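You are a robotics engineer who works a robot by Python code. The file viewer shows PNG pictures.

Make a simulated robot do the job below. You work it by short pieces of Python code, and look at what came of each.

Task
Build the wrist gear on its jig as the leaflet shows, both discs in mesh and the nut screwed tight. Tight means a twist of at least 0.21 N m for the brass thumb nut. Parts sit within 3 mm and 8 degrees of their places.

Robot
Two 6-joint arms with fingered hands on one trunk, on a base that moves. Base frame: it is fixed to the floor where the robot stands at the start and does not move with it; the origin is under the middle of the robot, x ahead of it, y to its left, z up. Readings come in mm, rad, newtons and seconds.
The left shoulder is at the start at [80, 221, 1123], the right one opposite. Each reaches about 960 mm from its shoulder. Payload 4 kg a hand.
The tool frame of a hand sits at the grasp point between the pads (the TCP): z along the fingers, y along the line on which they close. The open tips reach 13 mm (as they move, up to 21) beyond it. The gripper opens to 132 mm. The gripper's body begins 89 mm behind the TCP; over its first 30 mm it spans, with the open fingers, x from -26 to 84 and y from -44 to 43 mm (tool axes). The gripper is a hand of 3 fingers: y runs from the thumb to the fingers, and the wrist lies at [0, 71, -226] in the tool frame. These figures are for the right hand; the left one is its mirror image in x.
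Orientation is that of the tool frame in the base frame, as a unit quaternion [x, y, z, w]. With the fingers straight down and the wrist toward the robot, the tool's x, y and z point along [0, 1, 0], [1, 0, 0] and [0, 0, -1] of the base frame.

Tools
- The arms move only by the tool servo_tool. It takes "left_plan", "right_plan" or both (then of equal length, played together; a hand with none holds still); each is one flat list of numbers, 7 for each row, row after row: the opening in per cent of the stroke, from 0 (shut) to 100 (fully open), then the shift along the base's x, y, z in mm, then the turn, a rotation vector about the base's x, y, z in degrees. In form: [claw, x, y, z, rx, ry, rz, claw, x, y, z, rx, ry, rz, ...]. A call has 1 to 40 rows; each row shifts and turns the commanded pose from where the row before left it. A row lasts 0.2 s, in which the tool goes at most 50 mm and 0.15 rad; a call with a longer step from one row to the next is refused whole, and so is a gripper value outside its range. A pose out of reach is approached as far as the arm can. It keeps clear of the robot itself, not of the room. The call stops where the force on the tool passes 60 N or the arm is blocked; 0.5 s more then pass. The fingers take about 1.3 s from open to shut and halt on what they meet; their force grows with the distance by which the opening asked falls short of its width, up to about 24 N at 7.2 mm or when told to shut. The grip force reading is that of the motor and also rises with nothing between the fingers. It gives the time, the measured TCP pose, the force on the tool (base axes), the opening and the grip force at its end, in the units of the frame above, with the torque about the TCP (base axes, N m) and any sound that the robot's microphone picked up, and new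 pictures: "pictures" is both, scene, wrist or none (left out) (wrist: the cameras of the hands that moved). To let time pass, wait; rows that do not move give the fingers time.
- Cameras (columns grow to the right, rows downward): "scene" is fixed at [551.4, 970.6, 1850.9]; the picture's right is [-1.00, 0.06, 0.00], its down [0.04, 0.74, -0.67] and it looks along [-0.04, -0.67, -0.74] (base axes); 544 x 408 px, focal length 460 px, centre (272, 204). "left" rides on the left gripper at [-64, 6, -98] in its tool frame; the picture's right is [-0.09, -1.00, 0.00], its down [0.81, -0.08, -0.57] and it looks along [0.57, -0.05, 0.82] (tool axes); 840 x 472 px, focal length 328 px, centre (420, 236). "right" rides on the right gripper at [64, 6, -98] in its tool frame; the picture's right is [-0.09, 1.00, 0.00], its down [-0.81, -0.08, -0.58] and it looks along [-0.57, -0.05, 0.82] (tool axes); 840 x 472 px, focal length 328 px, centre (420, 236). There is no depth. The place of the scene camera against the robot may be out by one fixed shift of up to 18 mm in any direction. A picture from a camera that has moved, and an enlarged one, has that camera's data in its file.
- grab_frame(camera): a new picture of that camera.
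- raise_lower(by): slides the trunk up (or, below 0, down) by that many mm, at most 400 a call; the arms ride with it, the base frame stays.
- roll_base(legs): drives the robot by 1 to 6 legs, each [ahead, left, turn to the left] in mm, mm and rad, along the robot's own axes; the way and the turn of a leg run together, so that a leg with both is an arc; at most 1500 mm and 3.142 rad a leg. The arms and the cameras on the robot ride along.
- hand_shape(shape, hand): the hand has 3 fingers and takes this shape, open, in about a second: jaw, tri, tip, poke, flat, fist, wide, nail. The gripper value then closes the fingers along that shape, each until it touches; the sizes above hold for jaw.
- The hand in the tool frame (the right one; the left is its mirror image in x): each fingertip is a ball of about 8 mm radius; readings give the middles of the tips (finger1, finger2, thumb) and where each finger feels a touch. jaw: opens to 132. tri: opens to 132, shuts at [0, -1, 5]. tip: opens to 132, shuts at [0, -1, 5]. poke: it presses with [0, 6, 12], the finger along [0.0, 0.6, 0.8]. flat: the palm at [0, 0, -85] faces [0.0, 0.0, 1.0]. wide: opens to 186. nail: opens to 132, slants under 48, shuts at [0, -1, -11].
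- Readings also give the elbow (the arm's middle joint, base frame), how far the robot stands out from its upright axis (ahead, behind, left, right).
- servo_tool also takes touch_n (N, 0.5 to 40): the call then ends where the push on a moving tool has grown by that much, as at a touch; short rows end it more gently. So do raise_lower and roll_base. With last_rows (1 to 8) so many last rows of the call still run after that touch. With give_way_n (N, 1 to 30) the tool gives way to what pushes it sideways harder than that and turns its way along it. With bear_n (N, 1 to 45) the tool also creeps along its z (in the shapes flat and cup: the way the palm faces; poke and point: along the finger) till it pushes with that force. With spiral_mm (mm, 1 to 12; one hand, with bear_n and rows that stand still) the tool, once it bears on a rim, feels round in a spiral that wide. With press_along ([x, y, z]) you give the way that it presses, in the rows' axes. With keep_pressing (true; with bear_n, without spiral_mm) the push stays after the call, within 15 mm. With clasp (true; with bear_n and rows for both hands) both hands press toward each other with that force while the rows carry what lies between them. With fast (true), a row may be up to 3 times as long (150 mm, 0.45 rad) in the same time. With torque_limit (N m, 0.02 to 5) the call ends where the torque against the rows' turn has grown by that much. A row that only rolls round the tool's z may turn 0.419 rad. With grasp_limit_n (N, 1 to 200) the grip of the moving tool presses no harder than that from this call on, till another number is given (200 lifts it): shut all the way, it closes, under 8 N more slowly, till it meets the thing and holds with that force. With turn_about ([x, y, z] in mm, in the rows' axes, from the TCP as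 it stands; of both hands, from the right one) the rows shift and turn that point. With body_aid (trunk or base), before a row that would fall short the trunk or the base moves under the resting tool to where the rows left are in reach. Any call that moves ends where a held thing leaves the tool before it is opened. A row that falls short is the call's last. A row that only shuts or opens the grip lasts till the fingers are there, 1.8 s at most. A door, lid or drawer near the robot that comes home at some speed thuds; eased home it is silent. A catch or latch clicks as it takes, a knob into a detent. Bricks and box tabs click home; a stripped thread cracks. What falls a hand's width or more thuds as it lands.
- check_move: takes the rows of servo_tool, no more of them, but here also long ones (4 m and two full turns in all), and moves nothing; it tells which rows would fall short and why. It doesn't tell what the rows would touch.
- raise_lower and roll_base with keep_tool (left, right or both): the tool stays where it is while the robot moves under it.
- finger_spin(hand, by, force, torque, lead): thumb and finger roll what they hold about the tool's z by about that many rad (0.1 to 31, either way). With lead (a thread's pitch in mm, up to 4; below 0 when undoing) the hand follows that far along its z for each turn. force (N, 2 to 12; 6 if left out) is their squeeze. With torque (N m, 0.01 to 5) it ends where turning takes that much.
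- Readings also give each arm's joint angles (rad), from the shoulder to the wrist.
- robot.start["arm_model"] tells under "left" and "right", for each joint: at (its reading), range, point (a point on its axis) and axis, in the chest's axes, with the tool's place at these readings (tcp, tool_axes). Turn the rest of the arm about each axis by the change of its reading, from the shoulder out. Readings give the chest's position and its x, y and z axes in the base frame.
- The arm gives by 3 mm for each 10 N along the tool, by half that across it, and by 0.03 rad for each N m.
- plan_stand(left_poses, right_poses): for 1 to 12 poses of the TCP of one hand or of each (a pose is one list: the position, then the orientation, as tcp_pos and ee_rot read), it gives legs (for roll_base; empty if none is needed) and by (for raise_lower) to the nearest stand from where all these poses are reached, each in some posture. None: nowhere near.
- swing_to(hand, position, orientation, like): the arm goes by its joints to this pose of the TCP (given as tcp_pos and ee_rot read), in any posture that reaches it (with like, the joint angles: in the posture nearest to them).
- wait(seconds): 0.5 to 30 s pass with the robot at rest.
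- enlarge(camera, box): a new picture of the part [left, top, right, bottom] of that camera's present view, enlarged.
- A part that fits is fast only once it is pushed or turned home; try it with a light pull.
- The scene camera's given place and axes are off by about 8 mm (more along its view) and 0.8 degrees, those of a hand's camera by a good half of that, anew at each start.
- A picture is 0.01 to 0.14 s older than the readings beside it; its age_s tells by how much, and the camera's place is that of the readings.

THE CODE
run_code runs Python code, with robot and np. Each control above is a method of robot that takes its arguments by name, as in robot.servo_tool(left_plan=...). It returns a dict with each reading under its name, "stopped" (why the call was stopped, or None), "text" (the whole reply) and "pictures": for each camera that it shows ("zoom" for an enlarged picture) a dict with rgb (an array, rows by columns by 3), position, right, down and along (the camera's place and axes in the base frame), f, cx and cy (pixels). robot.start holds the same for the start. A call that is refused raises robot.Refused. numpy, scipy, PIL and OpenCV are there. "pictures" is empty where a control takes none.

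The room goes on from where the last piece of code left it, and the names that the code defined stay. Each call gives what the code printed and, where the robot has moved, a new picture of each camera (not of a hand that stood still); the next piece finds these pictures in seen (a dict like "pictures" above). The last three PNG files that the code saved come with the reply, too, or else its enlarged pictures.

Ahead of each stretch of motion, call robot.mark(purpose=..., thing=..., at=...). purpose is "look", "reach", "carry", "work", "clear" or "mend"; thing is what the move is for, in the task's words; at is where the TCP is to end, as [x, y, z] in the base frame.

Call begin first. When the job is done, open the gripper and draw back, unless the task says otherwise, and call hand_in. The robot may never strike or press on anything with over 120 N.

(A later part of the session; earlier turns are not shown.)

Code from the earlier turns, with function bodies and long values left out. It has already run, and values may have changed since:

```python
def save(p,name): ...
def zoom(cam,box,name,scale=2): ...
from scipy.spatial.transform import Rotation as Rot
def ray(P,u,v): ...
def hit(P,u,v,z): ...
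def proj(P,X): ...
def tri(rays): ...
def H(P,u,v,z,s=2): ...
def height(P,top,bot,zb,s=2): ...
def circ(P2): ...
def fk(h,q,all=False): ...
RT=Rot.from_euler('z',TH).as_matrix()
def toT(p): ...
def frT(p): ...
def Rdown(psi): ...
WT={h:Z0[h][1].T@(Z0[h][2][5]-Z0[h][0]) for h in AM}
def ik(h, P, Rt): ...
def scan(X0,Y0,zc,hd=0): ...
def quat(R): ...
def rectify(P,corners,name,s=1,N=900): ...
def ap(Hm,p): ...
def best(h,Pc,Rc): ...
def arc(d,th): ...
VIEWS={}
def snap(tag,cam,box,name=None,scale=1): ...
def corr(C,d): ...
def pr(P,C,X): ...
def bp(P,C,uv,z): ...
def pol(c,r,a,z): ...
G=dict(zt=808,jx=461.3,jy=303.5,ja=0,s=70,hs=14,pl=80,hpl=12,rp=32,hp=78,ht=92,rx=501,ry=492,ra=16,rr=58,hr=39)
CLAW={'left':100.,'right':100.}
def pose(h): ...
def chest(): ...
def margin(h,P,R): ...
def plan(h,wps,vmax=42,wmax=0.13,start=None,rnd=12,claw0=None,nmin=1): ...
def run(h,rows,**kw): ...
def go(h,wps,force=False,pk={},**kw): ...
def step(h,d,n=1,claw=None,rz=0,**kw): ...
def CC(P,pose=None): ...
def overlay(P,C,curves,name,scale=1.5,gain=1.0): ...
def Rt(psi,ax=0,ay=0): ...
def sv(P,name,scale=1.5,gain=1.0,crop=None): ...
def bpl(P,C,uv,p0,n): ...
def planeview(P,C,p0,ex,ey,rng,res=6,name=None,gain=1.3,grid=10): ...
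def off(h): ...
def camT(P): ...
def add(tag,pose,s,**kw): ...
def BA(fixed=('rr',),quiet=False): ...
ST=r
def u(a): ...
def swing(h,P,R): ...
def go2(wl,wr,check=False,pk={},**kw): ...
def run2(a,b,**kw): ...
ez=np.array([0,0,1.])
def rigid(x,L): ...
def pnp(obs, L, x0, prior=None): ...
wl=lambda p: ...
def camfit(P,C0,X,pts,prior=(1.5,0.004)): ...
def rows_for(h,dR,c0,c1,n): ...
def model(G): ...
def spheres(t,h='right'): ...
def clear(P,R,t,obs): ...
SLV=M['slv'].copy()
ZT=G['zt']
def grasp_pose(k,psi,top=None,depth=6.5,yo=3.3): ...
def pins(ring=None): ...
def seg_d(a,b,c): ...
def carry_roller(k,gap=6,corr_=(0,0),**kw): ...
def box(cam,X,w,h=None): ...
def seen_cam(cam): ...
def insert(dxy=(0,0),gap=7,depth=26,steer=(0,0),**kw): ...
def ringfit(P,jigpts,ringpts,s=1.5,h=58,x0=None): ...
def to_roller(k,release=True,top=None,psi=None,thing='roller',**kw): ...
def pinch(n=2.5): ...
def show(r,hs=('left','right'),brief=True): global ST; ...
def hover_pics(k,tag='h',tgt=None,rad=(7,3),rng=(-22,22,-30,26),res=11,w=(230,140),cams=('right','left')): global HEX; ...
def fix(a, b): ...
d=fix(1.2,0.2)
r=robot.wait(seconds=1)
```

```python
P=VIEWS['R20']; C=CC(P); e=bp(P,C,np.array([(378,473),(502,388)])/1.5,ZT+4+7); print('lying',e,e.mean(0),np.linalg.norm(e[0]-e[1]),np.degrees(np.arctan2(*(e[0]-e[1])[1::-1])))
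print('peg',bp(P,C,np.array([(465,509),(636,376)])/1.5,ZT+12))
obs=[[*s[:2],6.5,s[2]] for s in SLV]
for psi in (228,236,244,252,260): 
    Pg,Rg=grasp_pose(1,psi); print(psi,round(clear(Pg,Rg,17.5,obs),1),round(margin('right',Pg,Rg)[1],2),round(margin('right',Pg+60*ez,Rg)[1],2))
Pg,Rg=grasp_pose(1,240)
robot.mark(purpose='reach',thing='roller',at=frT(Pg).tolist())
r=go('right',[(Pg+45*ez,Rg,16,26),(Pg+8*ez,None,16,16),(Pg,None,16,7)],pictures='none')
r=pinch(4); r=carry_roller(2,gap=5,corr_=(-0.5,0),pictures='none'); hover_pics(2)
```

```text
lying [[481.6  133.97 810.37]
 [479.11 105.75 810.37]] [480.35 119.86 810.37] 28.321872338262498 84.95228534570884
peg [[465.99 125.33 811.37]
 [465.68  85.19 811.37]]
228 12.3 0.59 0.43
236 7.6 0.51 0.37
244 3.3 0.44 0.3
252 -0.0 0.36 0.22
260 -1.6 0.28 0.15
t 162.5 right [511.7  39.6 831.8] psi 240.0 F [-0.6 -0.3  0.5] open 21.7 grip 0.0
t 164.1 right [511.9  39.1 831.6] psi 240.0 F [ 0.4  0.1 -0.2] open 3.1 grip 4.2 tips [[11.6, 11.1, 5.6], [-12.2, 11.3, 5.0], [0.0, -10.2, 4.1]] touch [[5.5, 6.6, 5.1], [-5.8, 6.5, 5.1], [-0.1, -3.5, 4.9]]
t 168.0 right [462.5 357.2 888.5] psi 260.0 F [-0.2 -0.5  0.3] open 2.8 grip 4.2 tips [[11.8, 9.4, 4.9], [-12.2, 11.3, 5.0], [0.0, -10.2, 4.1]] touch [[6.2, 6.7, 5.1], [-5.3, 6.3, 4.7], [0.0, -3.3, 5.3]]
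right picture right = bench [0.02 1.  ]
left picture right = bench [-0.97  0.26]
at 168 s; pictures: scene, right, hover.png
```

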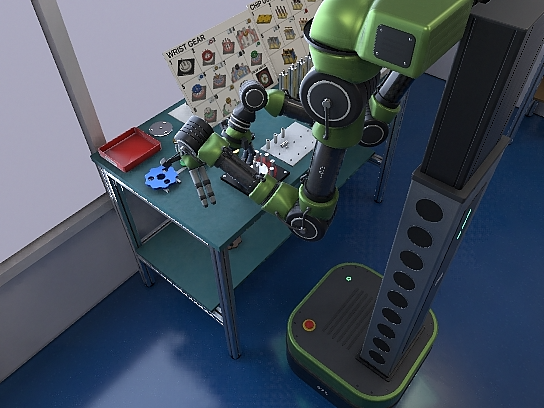

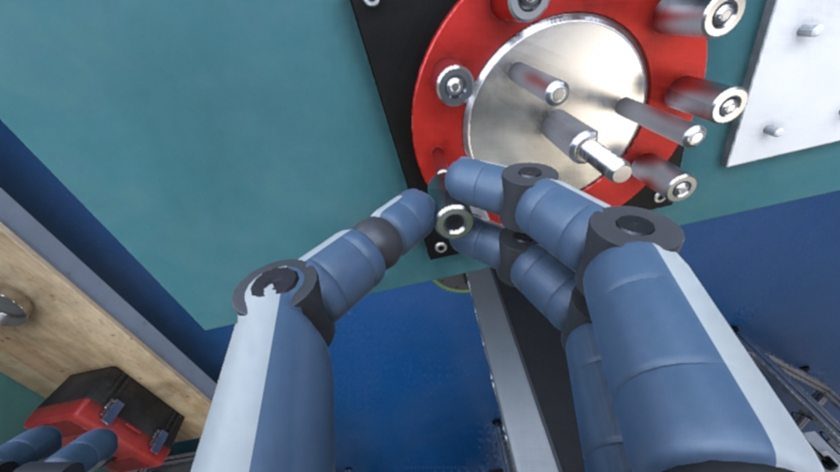

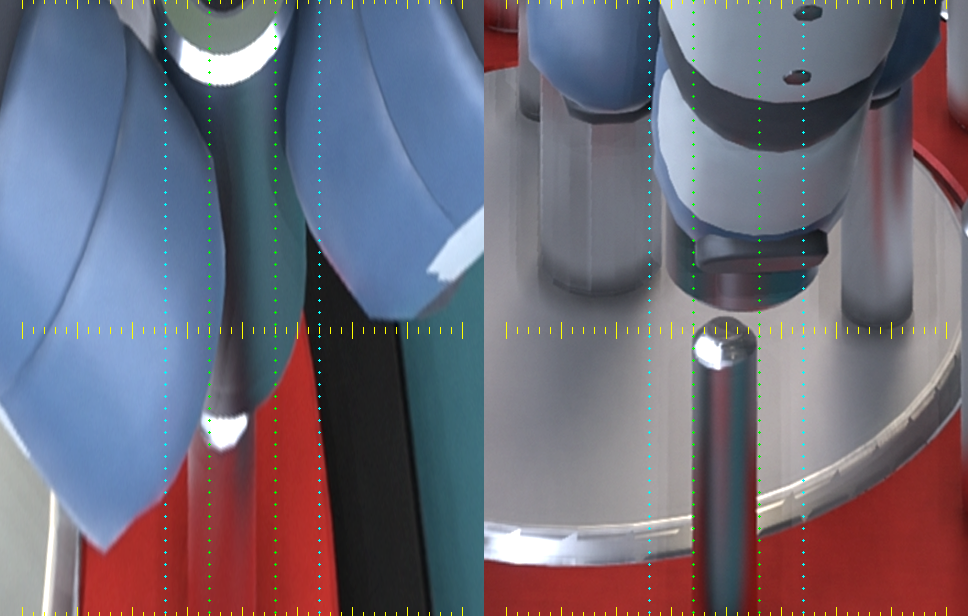

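```python
d=fix(0.55,1.6); print(d)
r=insert(d,gap=6,depth=26,pictures='none')
for p in [(490,30),(575,90),(600,60),(570,30)]:
    print(p,[(psi,round(float(margin('right',[*p,815],Rt(psi))[1]),2)) for psi in (190,195,200,205,210,280,285,290,295,300)])
def Rhor(a,pitch=0): 
    z=u(a); x=ez; return np.array([x,np.cross(z,x),z]).T@Rot.from_rotvec([0,np.radians(pitch),0]).as_matrix()
for a in (320,335,350,5,20):
    P4=pins()[4]+[0,0,20]; q,m=margin('right',P4,Rhor(a)); print(a,q,round(m,2),'wrist',P4+Rhor(a)@WT['right'])
print(toT(ST['chest position']),toT(ST['left_elbow']),toT(ST['right_elbow']))
```

```text
[ 1.5  -0.59]
t 170.5 right [464.2 357.6 857.4] psi 260.1 F [-0.4 -0.1 -0.6] open 2.8 grip 4.1 tips [[11.8, 9.4, 4.9], [-12.2, 11.3, 5.0], [0.0, -10.2, 4.1]] touch [[5.4, 6.8, 5.0], [-6.6, 7.2, 5.4], [-0.4, -2.8, 5.0]]
(490, 30) [(190, 0.02), (195, 0.13), (200, 0.24), (205, 0.35), (210, 0.45), (280, 0.08), (285, 0.03), (290, -0.02), (295, -0.07), (300, -0.11)]
(575, 90) [(190, -0.13), (195, -0.02), (200, 0.09), (205, 0.2), (210, 0.31), (280, 0.23), (285, 0.18), (290, 0.13), (295, 0.08), (300, 0.04)]
(600, 60) [(190, -0.04), (195, 0.07), (200, 0.18), (205, 0.28), (210, 0.39), (280, 0.22), (285, 0.17), (290, 0.12), (295, 0.08), (300, 0.04)]
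(570, 30) [(190, 0.03), (195, 0.14), (200, 0.24), (205, 0.35), (210, 0.45), (280, 0.15), (285, 0.1), (290, 0.05), (295, 0.01), (300, -0.04)]
320 [-1.33  0.13  0.    1.17 -1.64 -1.33 -2.86] 0.14 wrist [189.34 403.92 877.39]
335 [-1.33 -0.04  0.    1.38 -1.7  -1.08 -2.87] 0.13 wrist [173.25 344.34 877.39]
350 [-1.28 -0.2   0.    1.53 -1.83 -0.78 -2.79] 0.21 wrist [173.13 282.62 877.39]
5 [-1.14 -0.33  0.    1.63 -2.2  -0.44 -2.46] 0.54 wrist [188.98 222.97 877.39]
20 [-0.9  -0.4   0.    1.68  2.63 -0.33 -1.08] 0.23 wrist [219.73 169.46 877.39]
[  15.58  230.89 1370.9 ] [127.6  459.87 992.1 ] [ 189.12   85.07 1013.5 ]
at 171 s; pictures: scene, right
```

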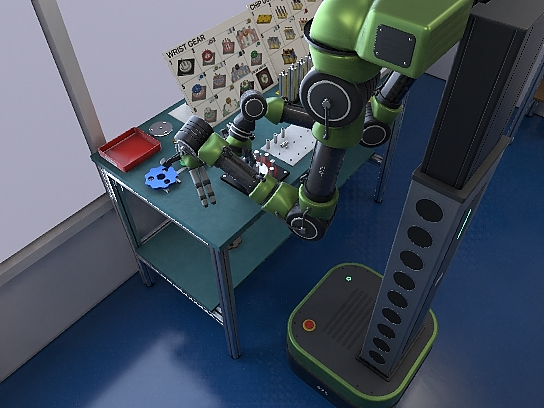

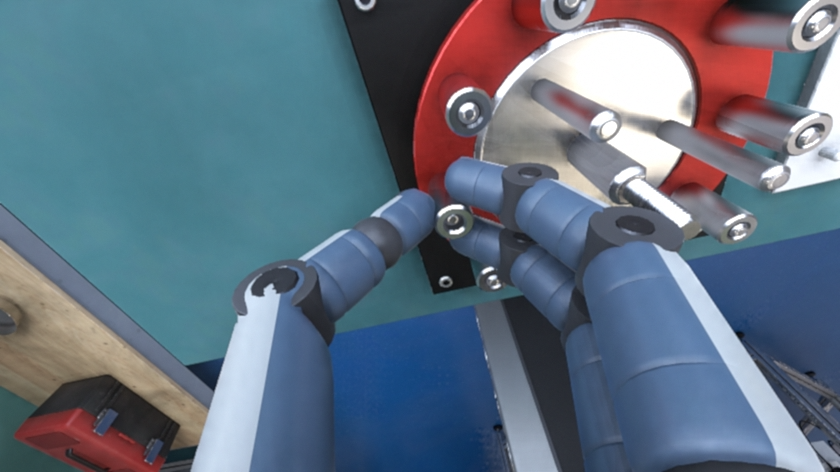

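```python
robot.mark(purpose='clear',thing='roller',at=frT([464,357,890]).tolist())
run('right',[[14,0,0,0,0,0,0]],pictures='none')
LY=np.array([480.35,119.9,ZT+4+7]); Rg=Rt(265,-1); Pg=LY+[1,0,2.5]-Rg@[0,0.8,5]; p,_=pose('right')
robot.mark(purpose='mend',thing='fallen roller',at=frT(Pg).tolist())
r=go('right',[(np.array([*p[:2],897]),None,14,18),(np.array([p[0],p[1]-25,908]),None,16,30),(np.array([Pg[0],Pg[1]+12,903]),Rg,28,40),(Pg+45*ez,None,28,24),(Pg+20*ez,None,28,14)],pictures='none')
Z=snap('R21','right',[290,40,650,270],'z1.png',1.5); print(ST['right_fingertips'])
```

```text
t 171.7 right [464.2 357.6 857.6] psi 260.1 F [ 0.4 -0.3  0.1] open 16.9 grip 0.1
t 174.8 right [480.3 119.  837.3] psi 265.0 F [ 0.5 -0.4  0.2] open 34.0 grip 0.1
[[12.3, 26.1, 5.8], [-11.8, 25.4, 5.6], [-0.4, -26.8, 5.1]]
at 175 s; pictures: scene, right, z1.png
```

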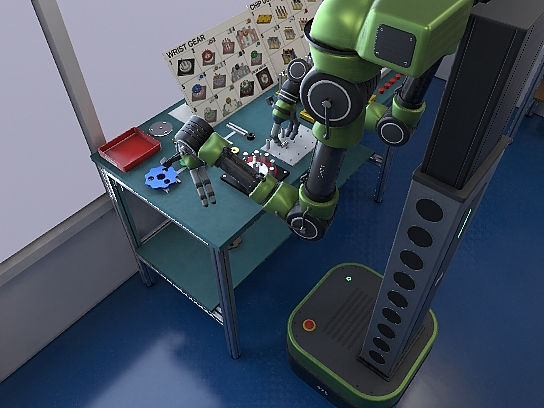

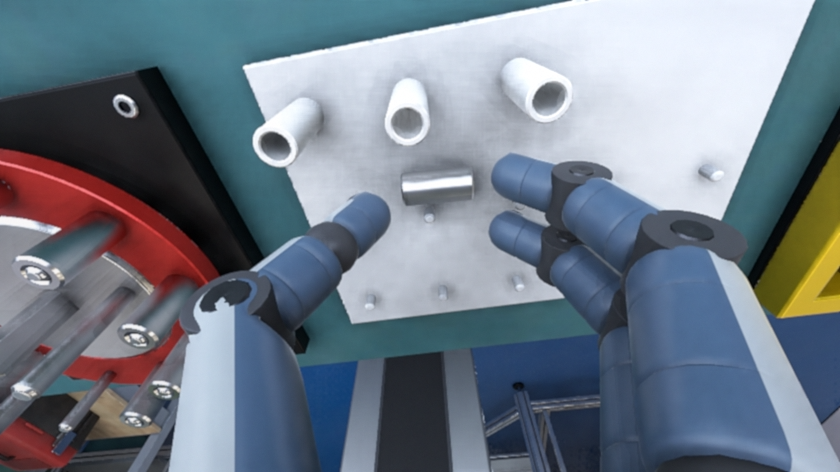

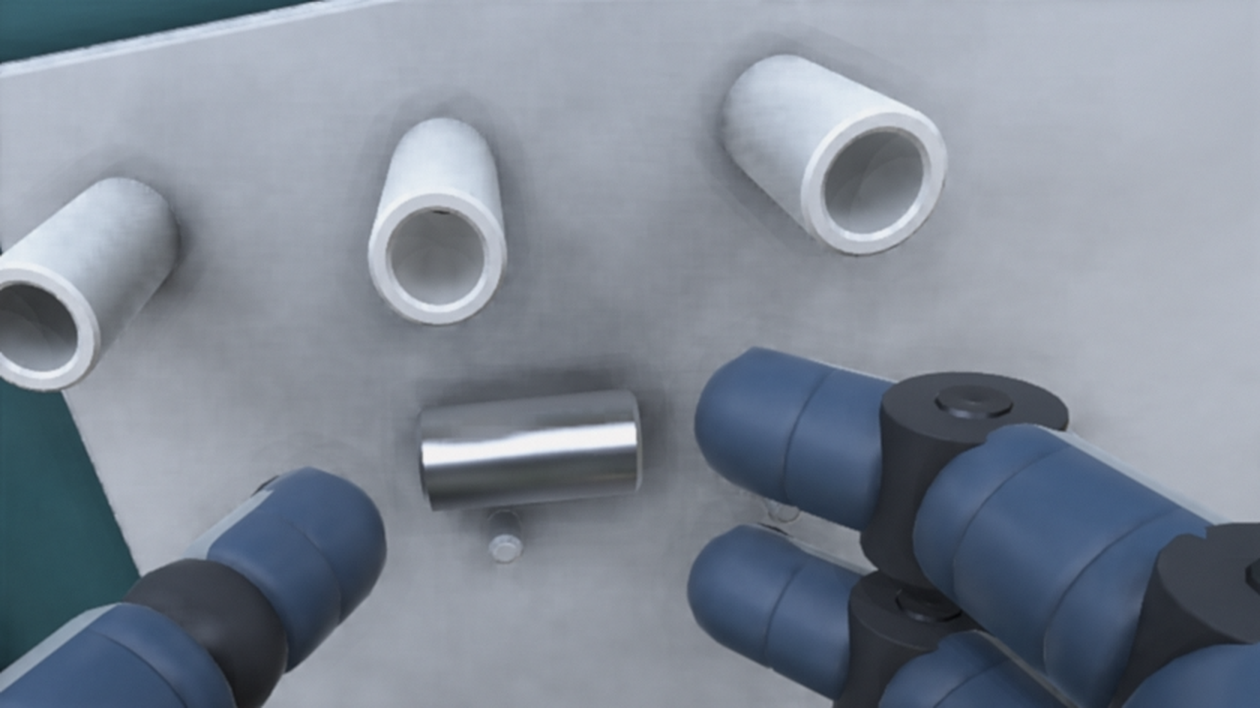

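```python
P=VIEWS['R21']; C=CC(P); e=bp(P,C,np.array([(425,459),(640,440)])/1.5,ZT+11); print(e,e.mean(0),np.linalg.norm(e[0]-e[1]),np.degrees(np.arctan2(*(e[0]-e[1])[1::-1])))
print(bp(P,C,np.array([(874,181),(437,258)])/1.5,ZT+G['hsl']),SLV[:2])
LY=e.mean(0); Pg=LY+[0,0,2.8]-Rg@[0,0.2,5.4]
r=go('right',[(Pg+8*ez,None,25,8),(Pg,None,25,2.5)],touch_n=2,pictures='none')
r=run('right',[[0,0,0,0,0,0,0]],grasp_limit_n=4,pictures='none')
Z=snap('R22','right',[330,100,570,300],'z1.png',1)
```

```text
[[481.6  132.87 810.37]
 [479.27 103.48 810.37]] [480.43 118.18 810.37] 29.48572234451951 85.45994261320173
[[516.25  83.92 840.04]
 [516.36 123.82 840.04]] [[516.07  84.63 840.04]
 [516.53 124.53 840.04]]
t 176.7 right [480.8 119.5 820.4] psi 265.0 F [0.7 0.4 0.5] open 30.4 grip 0.1
STOPPED stopped in row 6 (right hand): the force on the tool changed by as much as was asked; the commanded pose now lies on the row's line, as far along as the tool got
t 177.7 right [480.6 119.5 820.6] psi 265.0 F [-1.3  0.2  0.4] open 18.1 grip 0.0 tips [[12.5, 20.9, 4.9], [-12.0, 9.6, 5.1], [-0.3, -21.7, 4.4]] touch [[7.8, 15.8, 7.0], [-5.5, 10.4, 8.4], [0.3, -14.9, 6.6]]
at 178 s; pictures: scene, right, z1.png
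```

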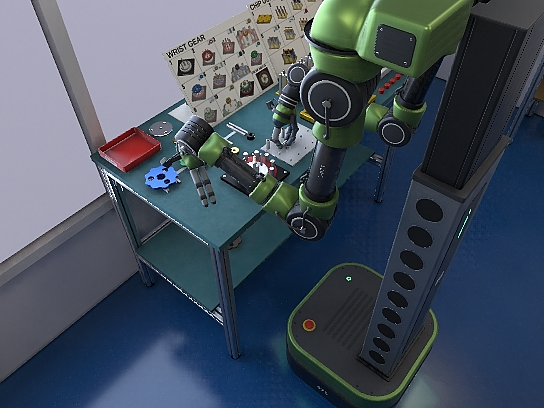

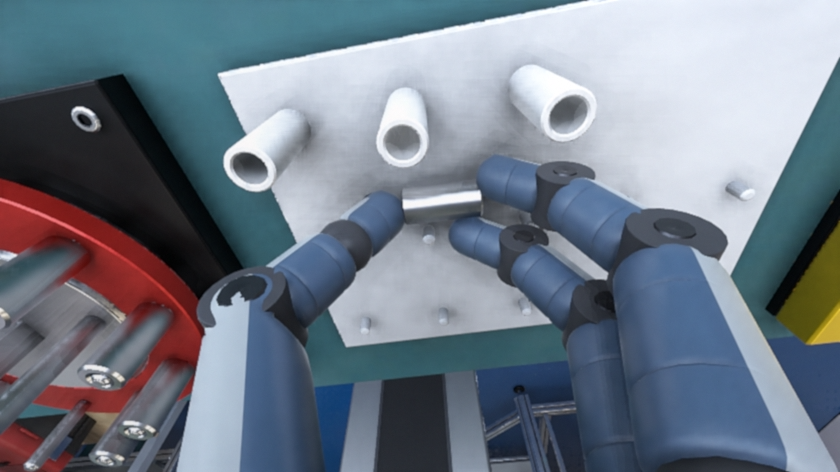

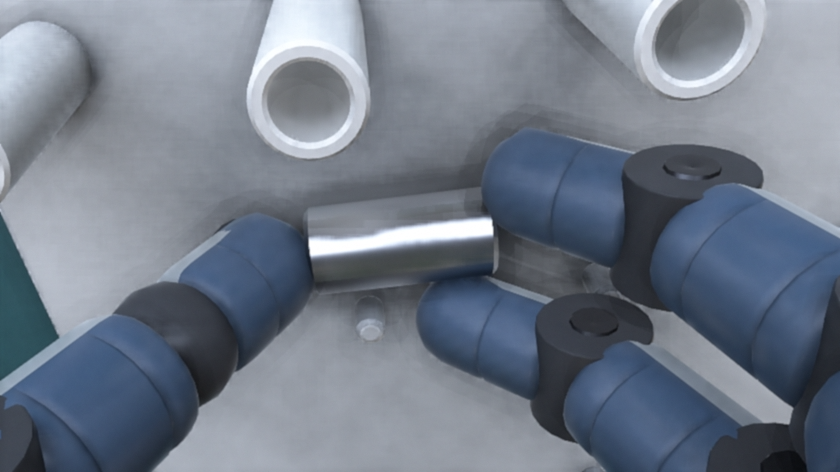

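```python
r=run('right',[[22,0,0,0,0,0,0]],pictures='none'); print(ST['right_fingertips'])
r=step('right',[0.8,0.6,-5],5,touch_n=2.5,pictures='none'); print(ST['right_fingertips'])
r=run('right',[[0,0,0,0,0,0,0],[0,0,0,0,0,0,0]],grasp_limit_n=4,pictures='none')
Z=snap('R23','right',[330,100,570,300],'z1.png',1)
```

```text
t 178.8 right [480.8 119.5 820.5] psi 265.0 F [0.7 0.3 0.7] open 29.5 grip 0.0
[[11.3, 23.2, 5.4], [-12.4, 22.7, 5.2], [0.3, -24.1, 3.9]]
t 180.1 right [481.8 119.4 819. ] psi 265.0 F [ 0.3 -0.2 -0.1] open 29.4 grip 0.0
STOPPED stopped in row 4 (right hand): the force on the tool changed by as much as was asked; the commanded pose now lies on the row's line, as far along as the tool got
[[11.3, 23.2, 5.4], [-12.4, 22.7, 5.2], [0.3, -24.1, 3.9]]
t 181.3 right [481.3 119.5 819.1] psi 265.0 F [0.2 0.1 2.4] open 18.3 grip 3.7 tips [[12.2, 21.2, 6.2], [-11.8, 7.1, 5.2], [0.3, -21.6, 4.2]] touch [[9.2, 14.7, 7.1], [-4.3, 5.6, 6.7], [-0.4, -21.2, 10.9]]
at 181 s; pictures: scene, z1.png
```

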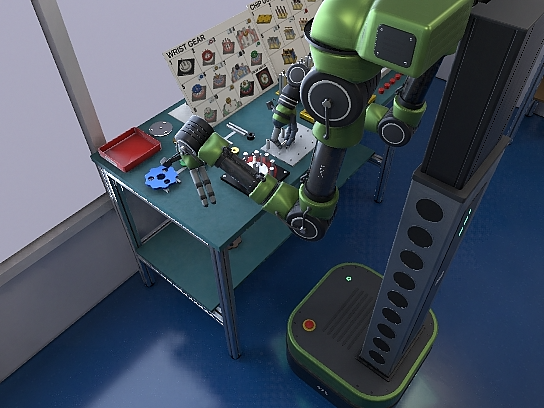

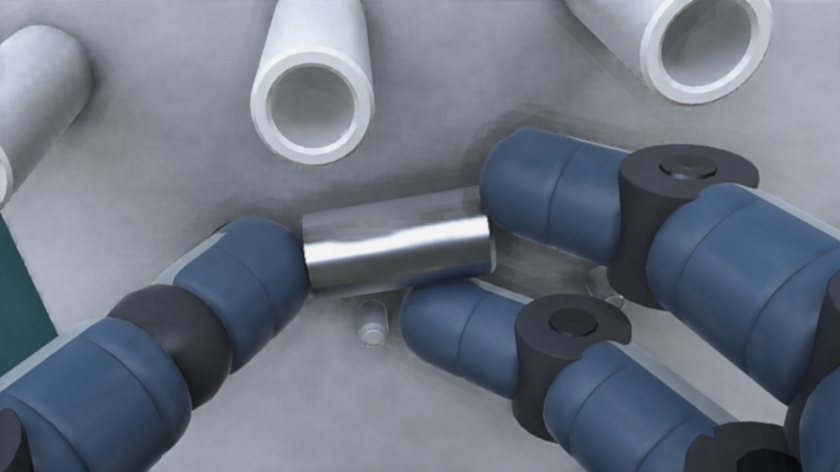

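```python
p,R=pose('right'); R2=Rt(198,-1); P2=np.array([504,36,p[2]])
robot.mark(purpose='mend',thing='fallen roller',at=frT(P2).tolist())
r=go('right',[(p+[0,0,19],None,0,8),(p+[3,-50,19],None,0,24),(P2+[0,0,19],R2,0,24),(P2+[0,0,4],None,0,8)],pk=dict(wmax=0.135),pictures='none')
if not r['stopped']: r=step('right',[0,0,-5],4,touch_n=2,pictures='none')
Z=snap('R24','right',[330,100,570,300],'z1.png',1)
```

```text
t 185.4 right [505.1  35.1 827.7] psi 197.9 F [ 0.6 -2.5  8.1] open 16.3 grip 4.2 tips [[11.9, 17.2, 3.5], [-11.8, 5.6, 4.1], [0.1, -19.3, 2.9]] touch [[7.1, 15.0, 11.5], None, [1.0, -12.1, 5.0]]
t 186.6 right [505.3  34.7 827.9] psi 197.9 F [ 0.6 -0.8  2.5] open 15.5 grip 4.0 tips [[12.0, 16.7, 5.4], [-12.6, 4.2, 3.5], [0.2, -17.6, 3.2]] touch [[7.6, 16.1, 12.6], None, [1.5, -12.1, 4.9]]
STOPPED stopped in row 3 (right hand): the force on the tool changed by as much as was asked; the commanded pose now lies on the row's line, as far along as the tool got
at 187 s; pictures: scene, right, z1.png
```

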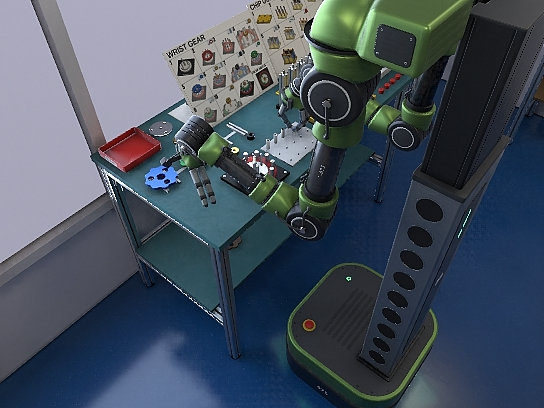

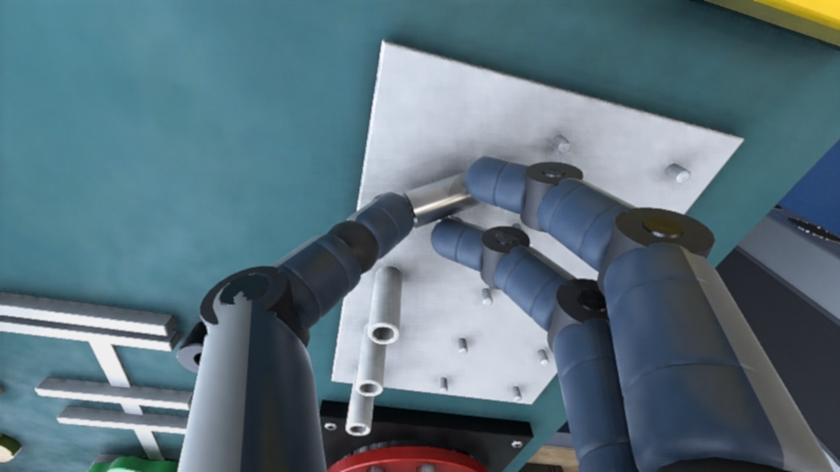

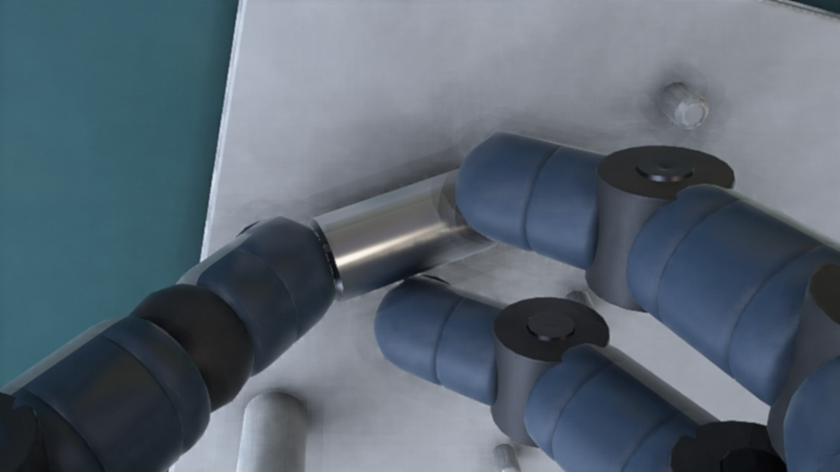

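```python
r=run('right',[[15,0,0,0,0,0,0],[18,0,0,-1,0,0,0],[21,0,0,-1.5,0,0,0],[24,0,0,-1.5,0,0,0],[28,0,0,0,0,0,0]],pictures='none')
p,R=pose('right')
r=go('right',[(p+[0,0,22],None,30,12),(np.array([503,30,872]),Rt(275),40,20)],pictures='none')
r=robot.hand_shape(shape='nail',hand='right'); show(r,('right',)); CLAW['right']=100; print(r['right_fingertips'],r['right_opening'])
Z=snap('R25','right',[300,40,600,260],'z1.png',1.5)
```

```text
t 188.3 right [503.   37.3 823.4] psi 197.9 F [0.2 0.6 1.2] open 37.5 grip 0.2
t 191.6 right [503.7  27.7 872.5] psi 274.9 F [ 0.2 -0.2 -0.1] open 52.2 grip 0.0
t 192.5 right [503.6  27.3 872.4] psi 274.8 F [ 0.   0.7 -0.6] open 132.0 grip 0.0
[[11.7, 72.9, 6.2], [-12.3, 72.5, 5.4], [0.0, -74.1, 4.7]] 132.0
at 193 s; pictures: scene, right, z1.png
```

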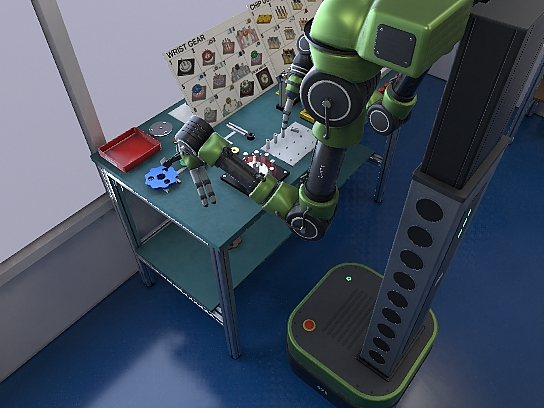

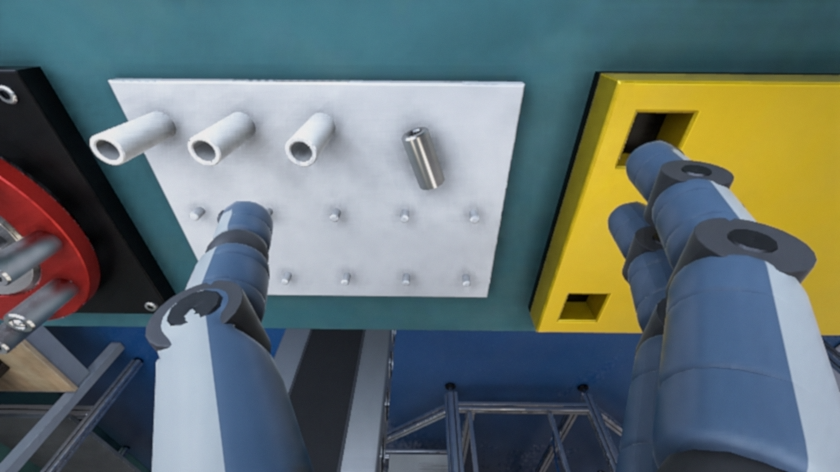

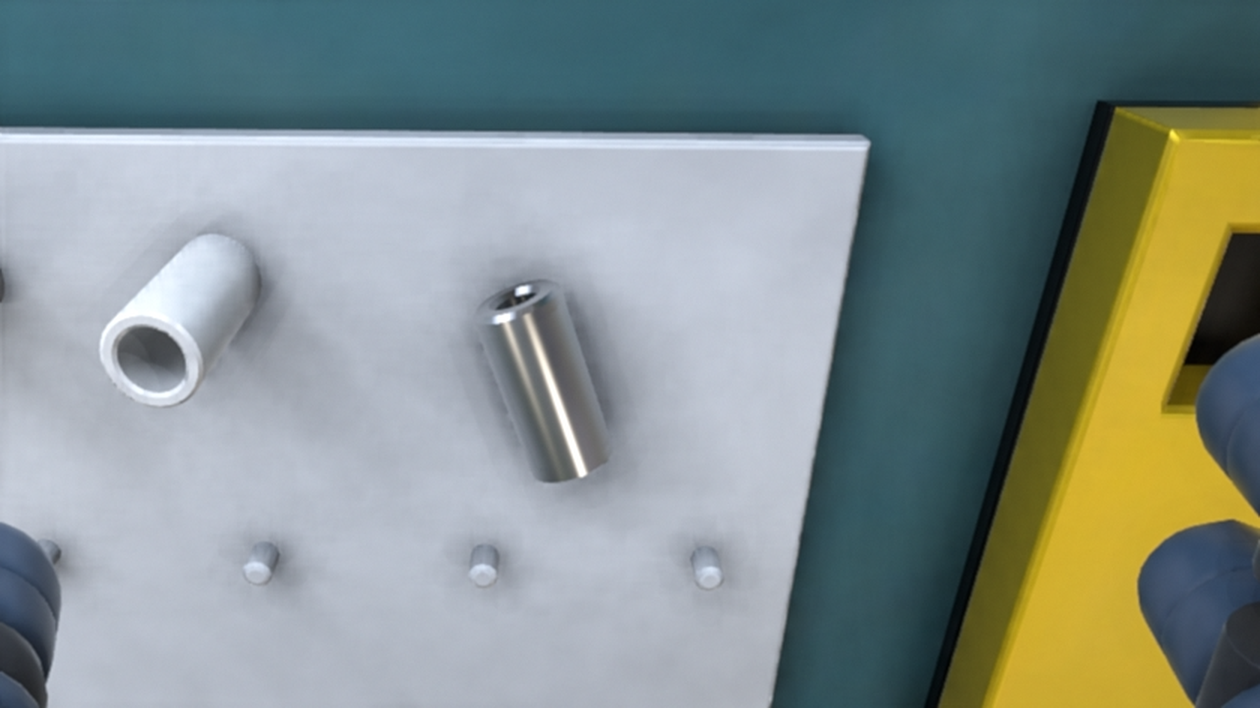

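```python
P=VIEWS['R25']; C=CC(P); e=bp(P,C,np.array([(519,299),(573,462)])/1.5,ZT+11); ang=np.degrees(np.arctan2(*(e[0]-e[1])[1::-1])); LY=e.mean(0); print(e,LY,np.linalg.norm(e[0]-e[1]),ang)
for psi in (278,281,284): print(psi,margin('right',LY+[0,0,5],Rt(psi))[1],margin('right',LY+[0,0,30],Rt(psi))[1])
Rg=Rt(279,-1)
r=go('right',[(LY+[0,0,50],Rg,30,5),(LY+[0,0,28],None,20,6)],pictures='none'); print(r['right_fingertips'])
P=snap('R26','right',[0,0,840,472]); p0,R=pose('right'); planeview(P,CC(P),p0,R[:,1],R[:,2],[-70,70,-70,30],7,'z1.png')
```

```text
[[515.37  37.45 810.37]
 [488.16  28.73 810.37]] [501.76  33.09 810.37] 28.57181141946456 17.766896904615265
278 0.11550624761267869 0.06252735043657398
281 0.08504294143212476 0.03203114780879246
284 0.05499548523029696 0.001877740408442019
t 194.7 right [502.2  34.5 838.3] psi 279.2 F [0.7 0.4 0. ] open 27.3 grip 0.1
[[12.1, 21.2, -12.3], [-12.2, 21.1, -10.8], [-0.2, -21.2, -13.8]]
at 195 s; pictures: scene, right, z1.png
```

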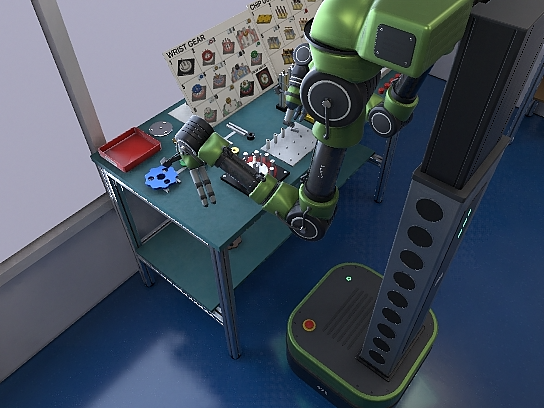

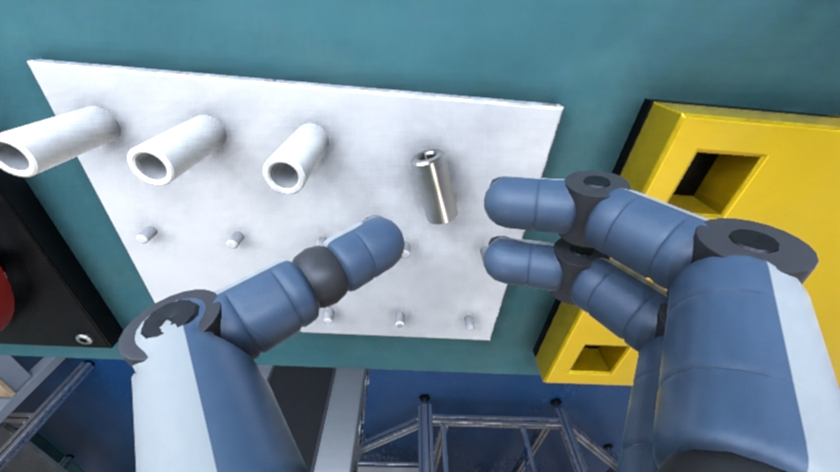

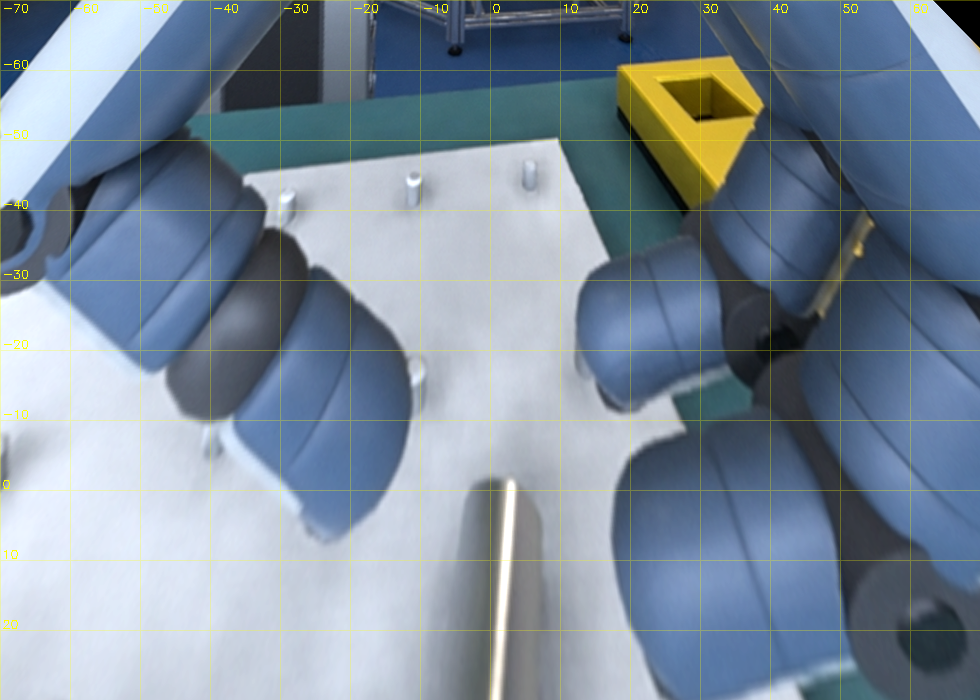

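```python
P=VIEWS['R26']; C=CC(P); e=bp(P,C,np.array([(428,156),(441,217)]),ZT+11); print(e.mean(0),np.linalg.norm(e[0]-e[1]))
Rg=Rt(281,-2.5); Pg=np.array([*LY[:2],ZT+4+9.5])-Rg@[0,0,-12.3]
r=go('right',[(Pg+12*ez,Rg,19,10),(Pg+3.5*ez,None,19,6)],pictures='none')
r=run('right',[[19,0,0,0,0,0,0]]*3,bear_n=3,pictures='none'); print(r['right_fingertips'])
r=run('right',[[0,0,0,0,0,0,0]]*2,bear_n=3,grasp_limit_n=5,pictures='none')
Z=snap('R27','right',[330,120,600,320],'z1.png',1)
```

```text
[501.15  34.   810.37] 29.01508684351743
t 196.1 right [502.7  31.5 805.3] psi 280.9 F [0.1 0.6 3.1] open 25.0 grip 0.1 tips [[11.5, 20.2, -10.4], [-11.6, 20.0, -10.4], [0.3, -21.3, -12.7]] touch [None, None, [-0.6, -21.0, -1.0]]
t 196.8 right [502.7  31.5 805.2] psi 280.9 F [-0.9  0.9  2.1] open 25.1 grip 0.0 tips [[11.5, 20.2, -10.4], [-11.6, 20.0, -10.4], [0.3, -21.3, -12.7]] touch [None, None, [-1.2, -20.3, -1.2]]
[[11.5, 20.2, -10.4], [-11.6, 20.0, -10.4], [0.3, -21.3, -12.7]]
t 199.0 right [502.   31.7 803.1] psi 280.9 F [0.4 0.6 2.9] open 9.6 grip 4.9 tips [[11.7, 12.7, -10.9], [-11.9, 13.0, -11.3], [0.3, -14.3, -13.1]] touch [[10.5, 6.6, -10.3], [-12.1, 7.2, -9.8], [0.0, -7.8, -8.7]]
at 199 s; pictures: scene, right, z1.png
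```

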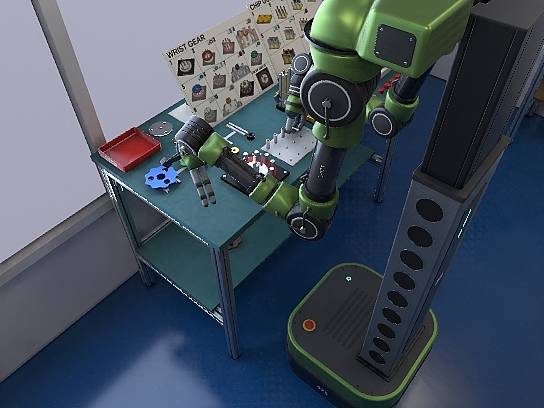

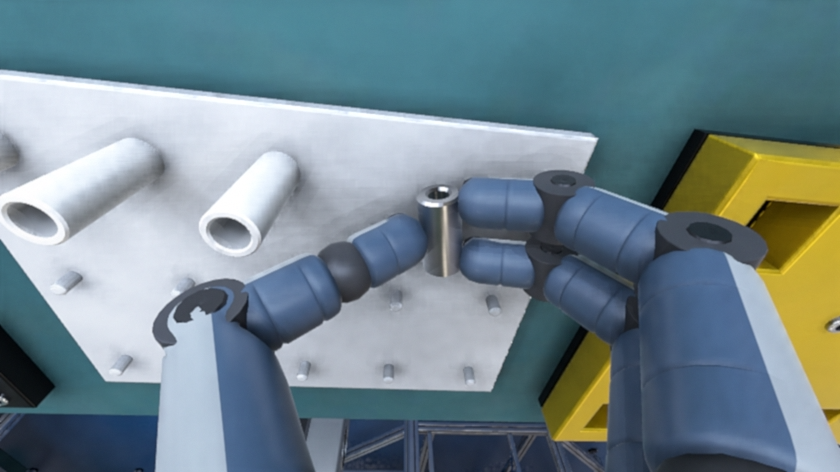

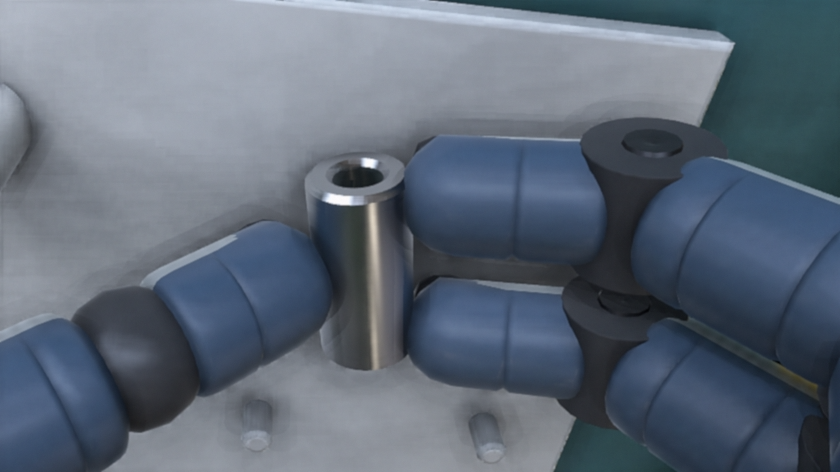

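```python
def qall(h,P,R):
    c,Rc=chest(); U,_,Vt=np.linalg.svd(Rc); Rc=U@Vt; return ik(h,Rc.T@(np.asarray(P)-c),Rc.T@R)
def fkT(h,q):
    c,Rc=chest(); U,_,Vt=np.linalg.svd(Rc); Rc=U@Vt; P,R,pts,_=fk(h,q,True); return c+Rc@P,Rc@R,c+pts@Rc.T
NH=np.array([0,-0.3,-12.0])
Rf=Rhor(342); Pf=pins()[4]+[0,0,15+30]-Rf@NH
qf=[q for q,m in qall('right',Pf,Rf) if q[5]>0][0]; print('final',qf,Pf)
P0=np.array([466,45,880.]); q0=margin('right',P0,Rt(270))[0]; print('start',q0,margin('right',P0,Rt(270))[1])
for s in np.linspace(0,1,11):
    P,R,pts=fkT('right',q0+(qf-q0)*s); print(round(s,1),P.round(0),'wrist',pts[5].round(0),'elbow',pts[3].round(0),'z',R[:,2],'x',R[:,0])
```

```text
final [-1.27 -0.14  0.    1.54  1.43  0.89  0.21] [418.9  309.02 902.37]
start [ 0.08  0.04  0.    1.96  0.76 -1.95  1.79] 0.06178700321585873
0.0 [467.  46. 880.] wrist [ 466.  -25. 1106.] elbow [140.   3. 998.] z [ 0.  0. -1.] x [1. 0. 0.]
0.1 [514. 127. 877.] wrist [ 466.   26. 1085.] elbow [134.  10. 998.] z [ 0.25  0.14 -0.96] x [0.96 0.07 0.26]
0.2 [546. 204. 886.] wrist [ 458.   76. 1065.] elbow [127.  15. 997.] z [ 0.45  0.27 -0.85] x [0.87 0.07 0.48]
0.3 [563. 271. 902.] wrist [ 443.  125. 1044.] elbow [119.  18. 996.] z [ 0.61  0.35 -0.71] x [0.75 0.01 0.66]
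0.4 [568. 322. 919.] wrist [ 420.  170. 1023.] elbow [112.  19. 996.] z [ 0.74  0.39 -0.55] x [ 0.62 -0.07  0.78]
0.5 [563. 356. 933.] wrist [ 390.  210. 1003.] elbow [104.  18. 995.] z [ 0.84  0.36 -0.41] x [ 0.49 -0.16  0.86]
0.6 [549. 373. 939.] wrist [355. 244. 982.] elbow [ 98.  16. 995.] z [ 0.92  0.28 -0.29] x [ 0.35 -0.23  0.91]
0.7 [527. 374. 936.] wrist [316. 272. 962.] elbow [ 92.  12. 995.] z [ 0.97  0.15 -0.2 ] x [ 0.23 -0.25  0.94]
0.8 [498. 363. 927.] wrist [273. 292. 941.] elbow [ 88.   7. 995.] z [ 0.99  0.01 -0.13] x [ 0.13 -0.22  0.97]
0.9 [462. 340. 915.] wrist [228. 305. 921.] elbow [ 85.   1. 995.] z [ 0.99 -0.15 -0.07] x [ 0.05 -0.14  0.99]
1.0 [420. 309. 902.] wrist [183. 310. 902.] elbow [ 84.  -6. 995.] z [ 0.95 -0.31  0.  ] x [-0. -0.  1.]
at 199 s; pictures: none, as the robot has not moved
```

```python
p,R=pose('right'); PEG=np.array([465.8,44.7,ZT+12.3]); Pp=PEG+[0,0,7+2.5]-R@[0,-0.3,-9]
robot.mark(purpose='mend',thing='fallen roller',at=frT(Pp).tolist())
r=go('right',[(p+[0,0,Pp[2]-p[2]+3],None,0,8),(Pp+3*ez,None,0,22)],pictures='none')
Z=snap('R28','right',[330,120,600,320],'z1.png',1)
```

```text
t 200.6 right [466.6  44.4 816.3] psi 280.9 F [ 0.5  0.5 -1.4] open 9.8 grip 5.4 tips [[11.9, 13.0, -9.9], [-12.5, 12.7, -10.2], [0.8, -13.9, -11.6]] touch [[10.5, 6.3, -9.5], [-12.0, 6.0, -9.1], [-0.1, -7.0, -11.2]]
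at 201 s; pictures: scene, right, z1.png
```

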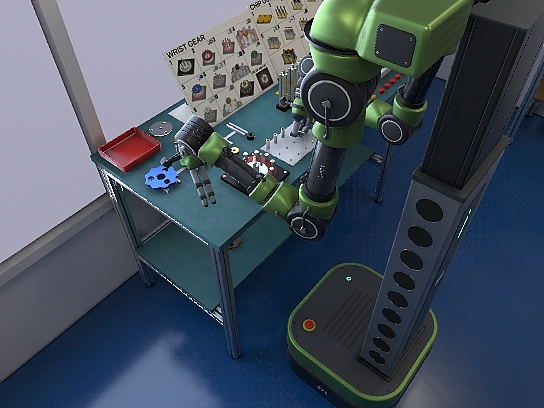

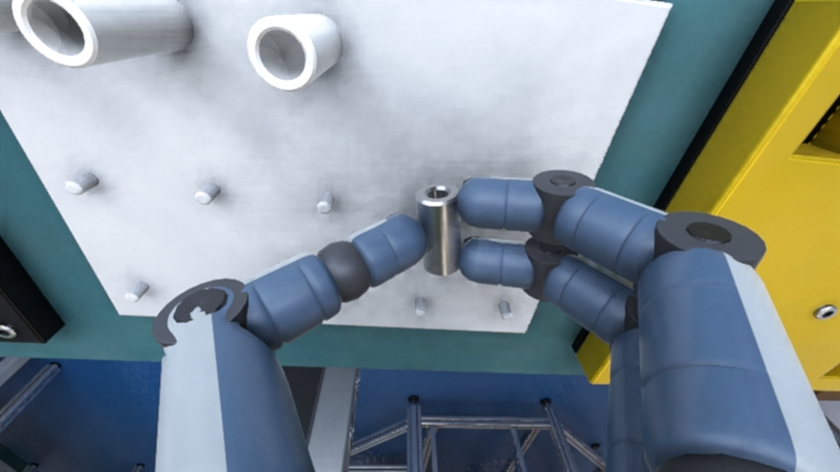

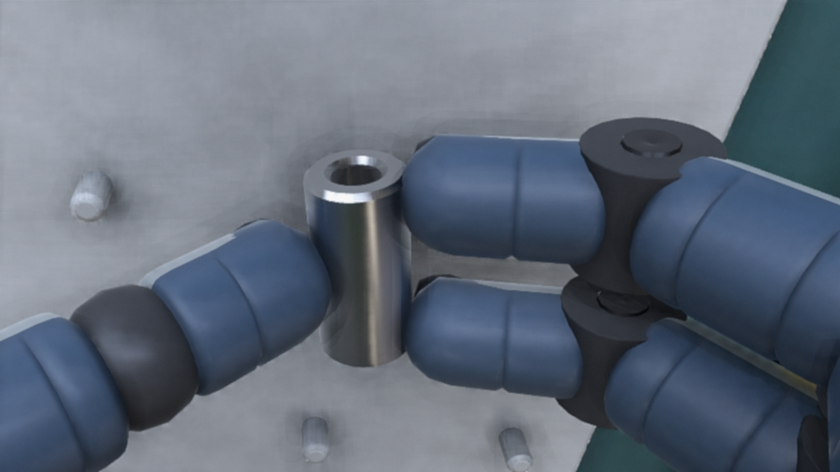

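```python
R1=Rt(272)@Rot.from_rotvec([0,np.radians(14),0]).as_matrix(); print(R1[:,2])
robot.mark(purpose='carry',thing='roller',at=frT(Pf-[0,0,45]).tolist())
r=go('right',[(np.array([470,46,850]),None,0,25),(np.array([482,52,895]),R1,0,30)],pictures='none')
Pf2=Pf+[0,0,18]; qf=[q for q,m in qall('right',Pf2,Rf) if q[5]>0][0]
r=robot.swing_to(hand='right',position=frT(Pf2).tolist(),orientation=quat(RT@Rf),like=qf.tolist()); show(r,('right',)); print(r['right_joint angles'])
Z=snap('R29','right',[330,120,600,320],'z1.png',1)
```

```text
[ 0.24  0.01 -0.97]
t 202.3 right [481.8  51.5 895.1] psi 272.3 F [-0.1 -0.6 -0.3] open 9.8 grip 5.3 tips [[11.9, 13.0, -9.9], [-12.5, 12.7, -10.2], [0.8, -13.9, -11.6]] touch [[10.7, 6.8, -10.2], [-12.2, 6.2, -10.7], [-0.3, -6.8, -11.2]]
Traceback (most recent call last):
  File "code82", line 6, in <module>
    r=robot.swing_to(hand='right',position=frT(Pf2).tolist(),orientation=quat(RT@Rf),like=qf.tolist()); show(r,('right',)); print(r['right_joint angles'])
Refused: it found no way there; nothing moved
at 202 s; pictures: scene, right
```

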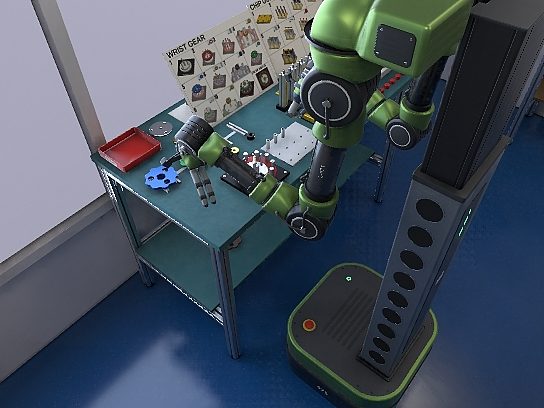

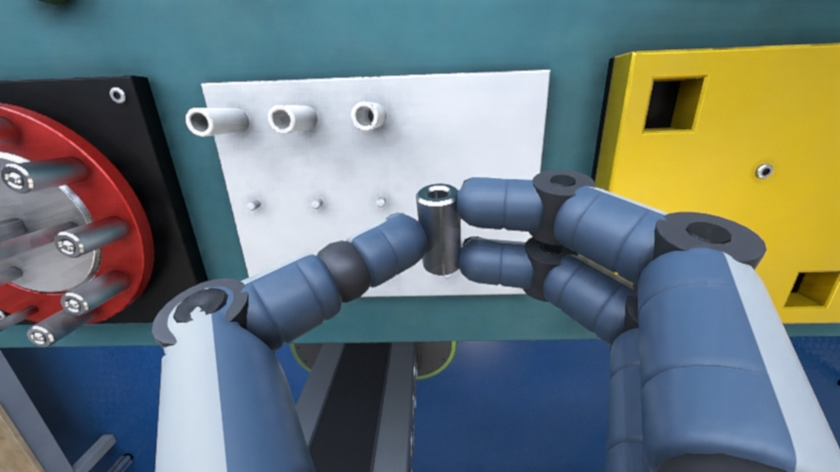

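```python
def joint_rows(h,qf,Pf,Rf,n,lift=0):
    q0=np.array(ST[h+'_joint angles']); P0,R0=pose(h); Pa,Ra,_=fkT(h,q0); Pb,Rb,_=fkT(h,qf)
    ss=np.linspace(0,1,n+1); ss=0.5*ss+0.5*(ss*ss*(3-2*ss)); out=[]
    e0=Rot.from_matrix(R0@Ra.T).as_rotvec(); e1=Rot.from_matrix(Rf@Rb.T).as_rotvec()
    for s in ss:
        P,R,_=fkT(h,q0+(qf-q0)*s); out.append((P+(1-s)*(P0-Pa)+s*(Pf-Pb),Rot.from_rotvec((1-s)*e0+s*e1).as_matrix()@R))
    return np.array([[CLAW[h],*frT(out[i+1][0]-out[i][0]),*np.degrees(frT(Rot.from_matrix(out[i+1][1]@out[i][1].T).as_rotvec()))] for i in range(n)])
rows=joint_rows('right',qf,Pf2,Rf,18); print(np.linalg.norm(rows[:,1:4],axis=1).max(),np.radians(np.linalg.norm(rows[:,4:],axis=1).max()))
print(robot.check_move(right_plan=rows.ravel().tolist())['text'])
print(robot.plan_stand(right_poses=[[*frT(Pf2),*quat(RT@Rf)]])['text'])
```

```text
42.58397216373195 0.13788026612231083
every row is in reach
right fingertips at the last pose, as now bent (base frame): [[501.0, -60.0, 931.0], [501.0, -60.0, 907.0], [523.0, -46.0, 919.0]]
legs: []
by: 0.0
at 202 s; pictures: scene
```

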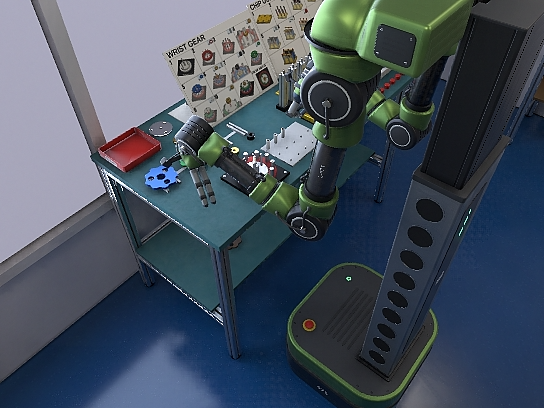

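```python
r=run('right',rows,pictures='none'); print(r['right_joint angles'],pose('right')[1])
Z=snap('R29','right',[300,30,620,330],'z1.png',1.3)
Zb=snap('La','left',[300,300,520,472],'z2.png',1.3)
```

```text
t 206.6 right [419.2 310.4 919.1] psi 252.1 F [0.8 0.  0.4] open 9.4 grip 4.7 tips [[12.3, 11.5, -10.4], [-11.7, 11.7, -10.2], [0.8, -13.9, -11.6]] touch [[11.1, 5.6, -9.4], [-11.4, 6.2, -9.6], [0.5, -5.9, -10.3]]
[-1.29, -0.148, 0.0, 1.606, 1.477, 0.904, 0.147] [[-0.   -0.31  0.95]
 [-0.   -0.95 -0.31]
 [ 1.   -0.    0.  ]]
at 207 s; pictures: scene, right, z1.png, z2.png
```

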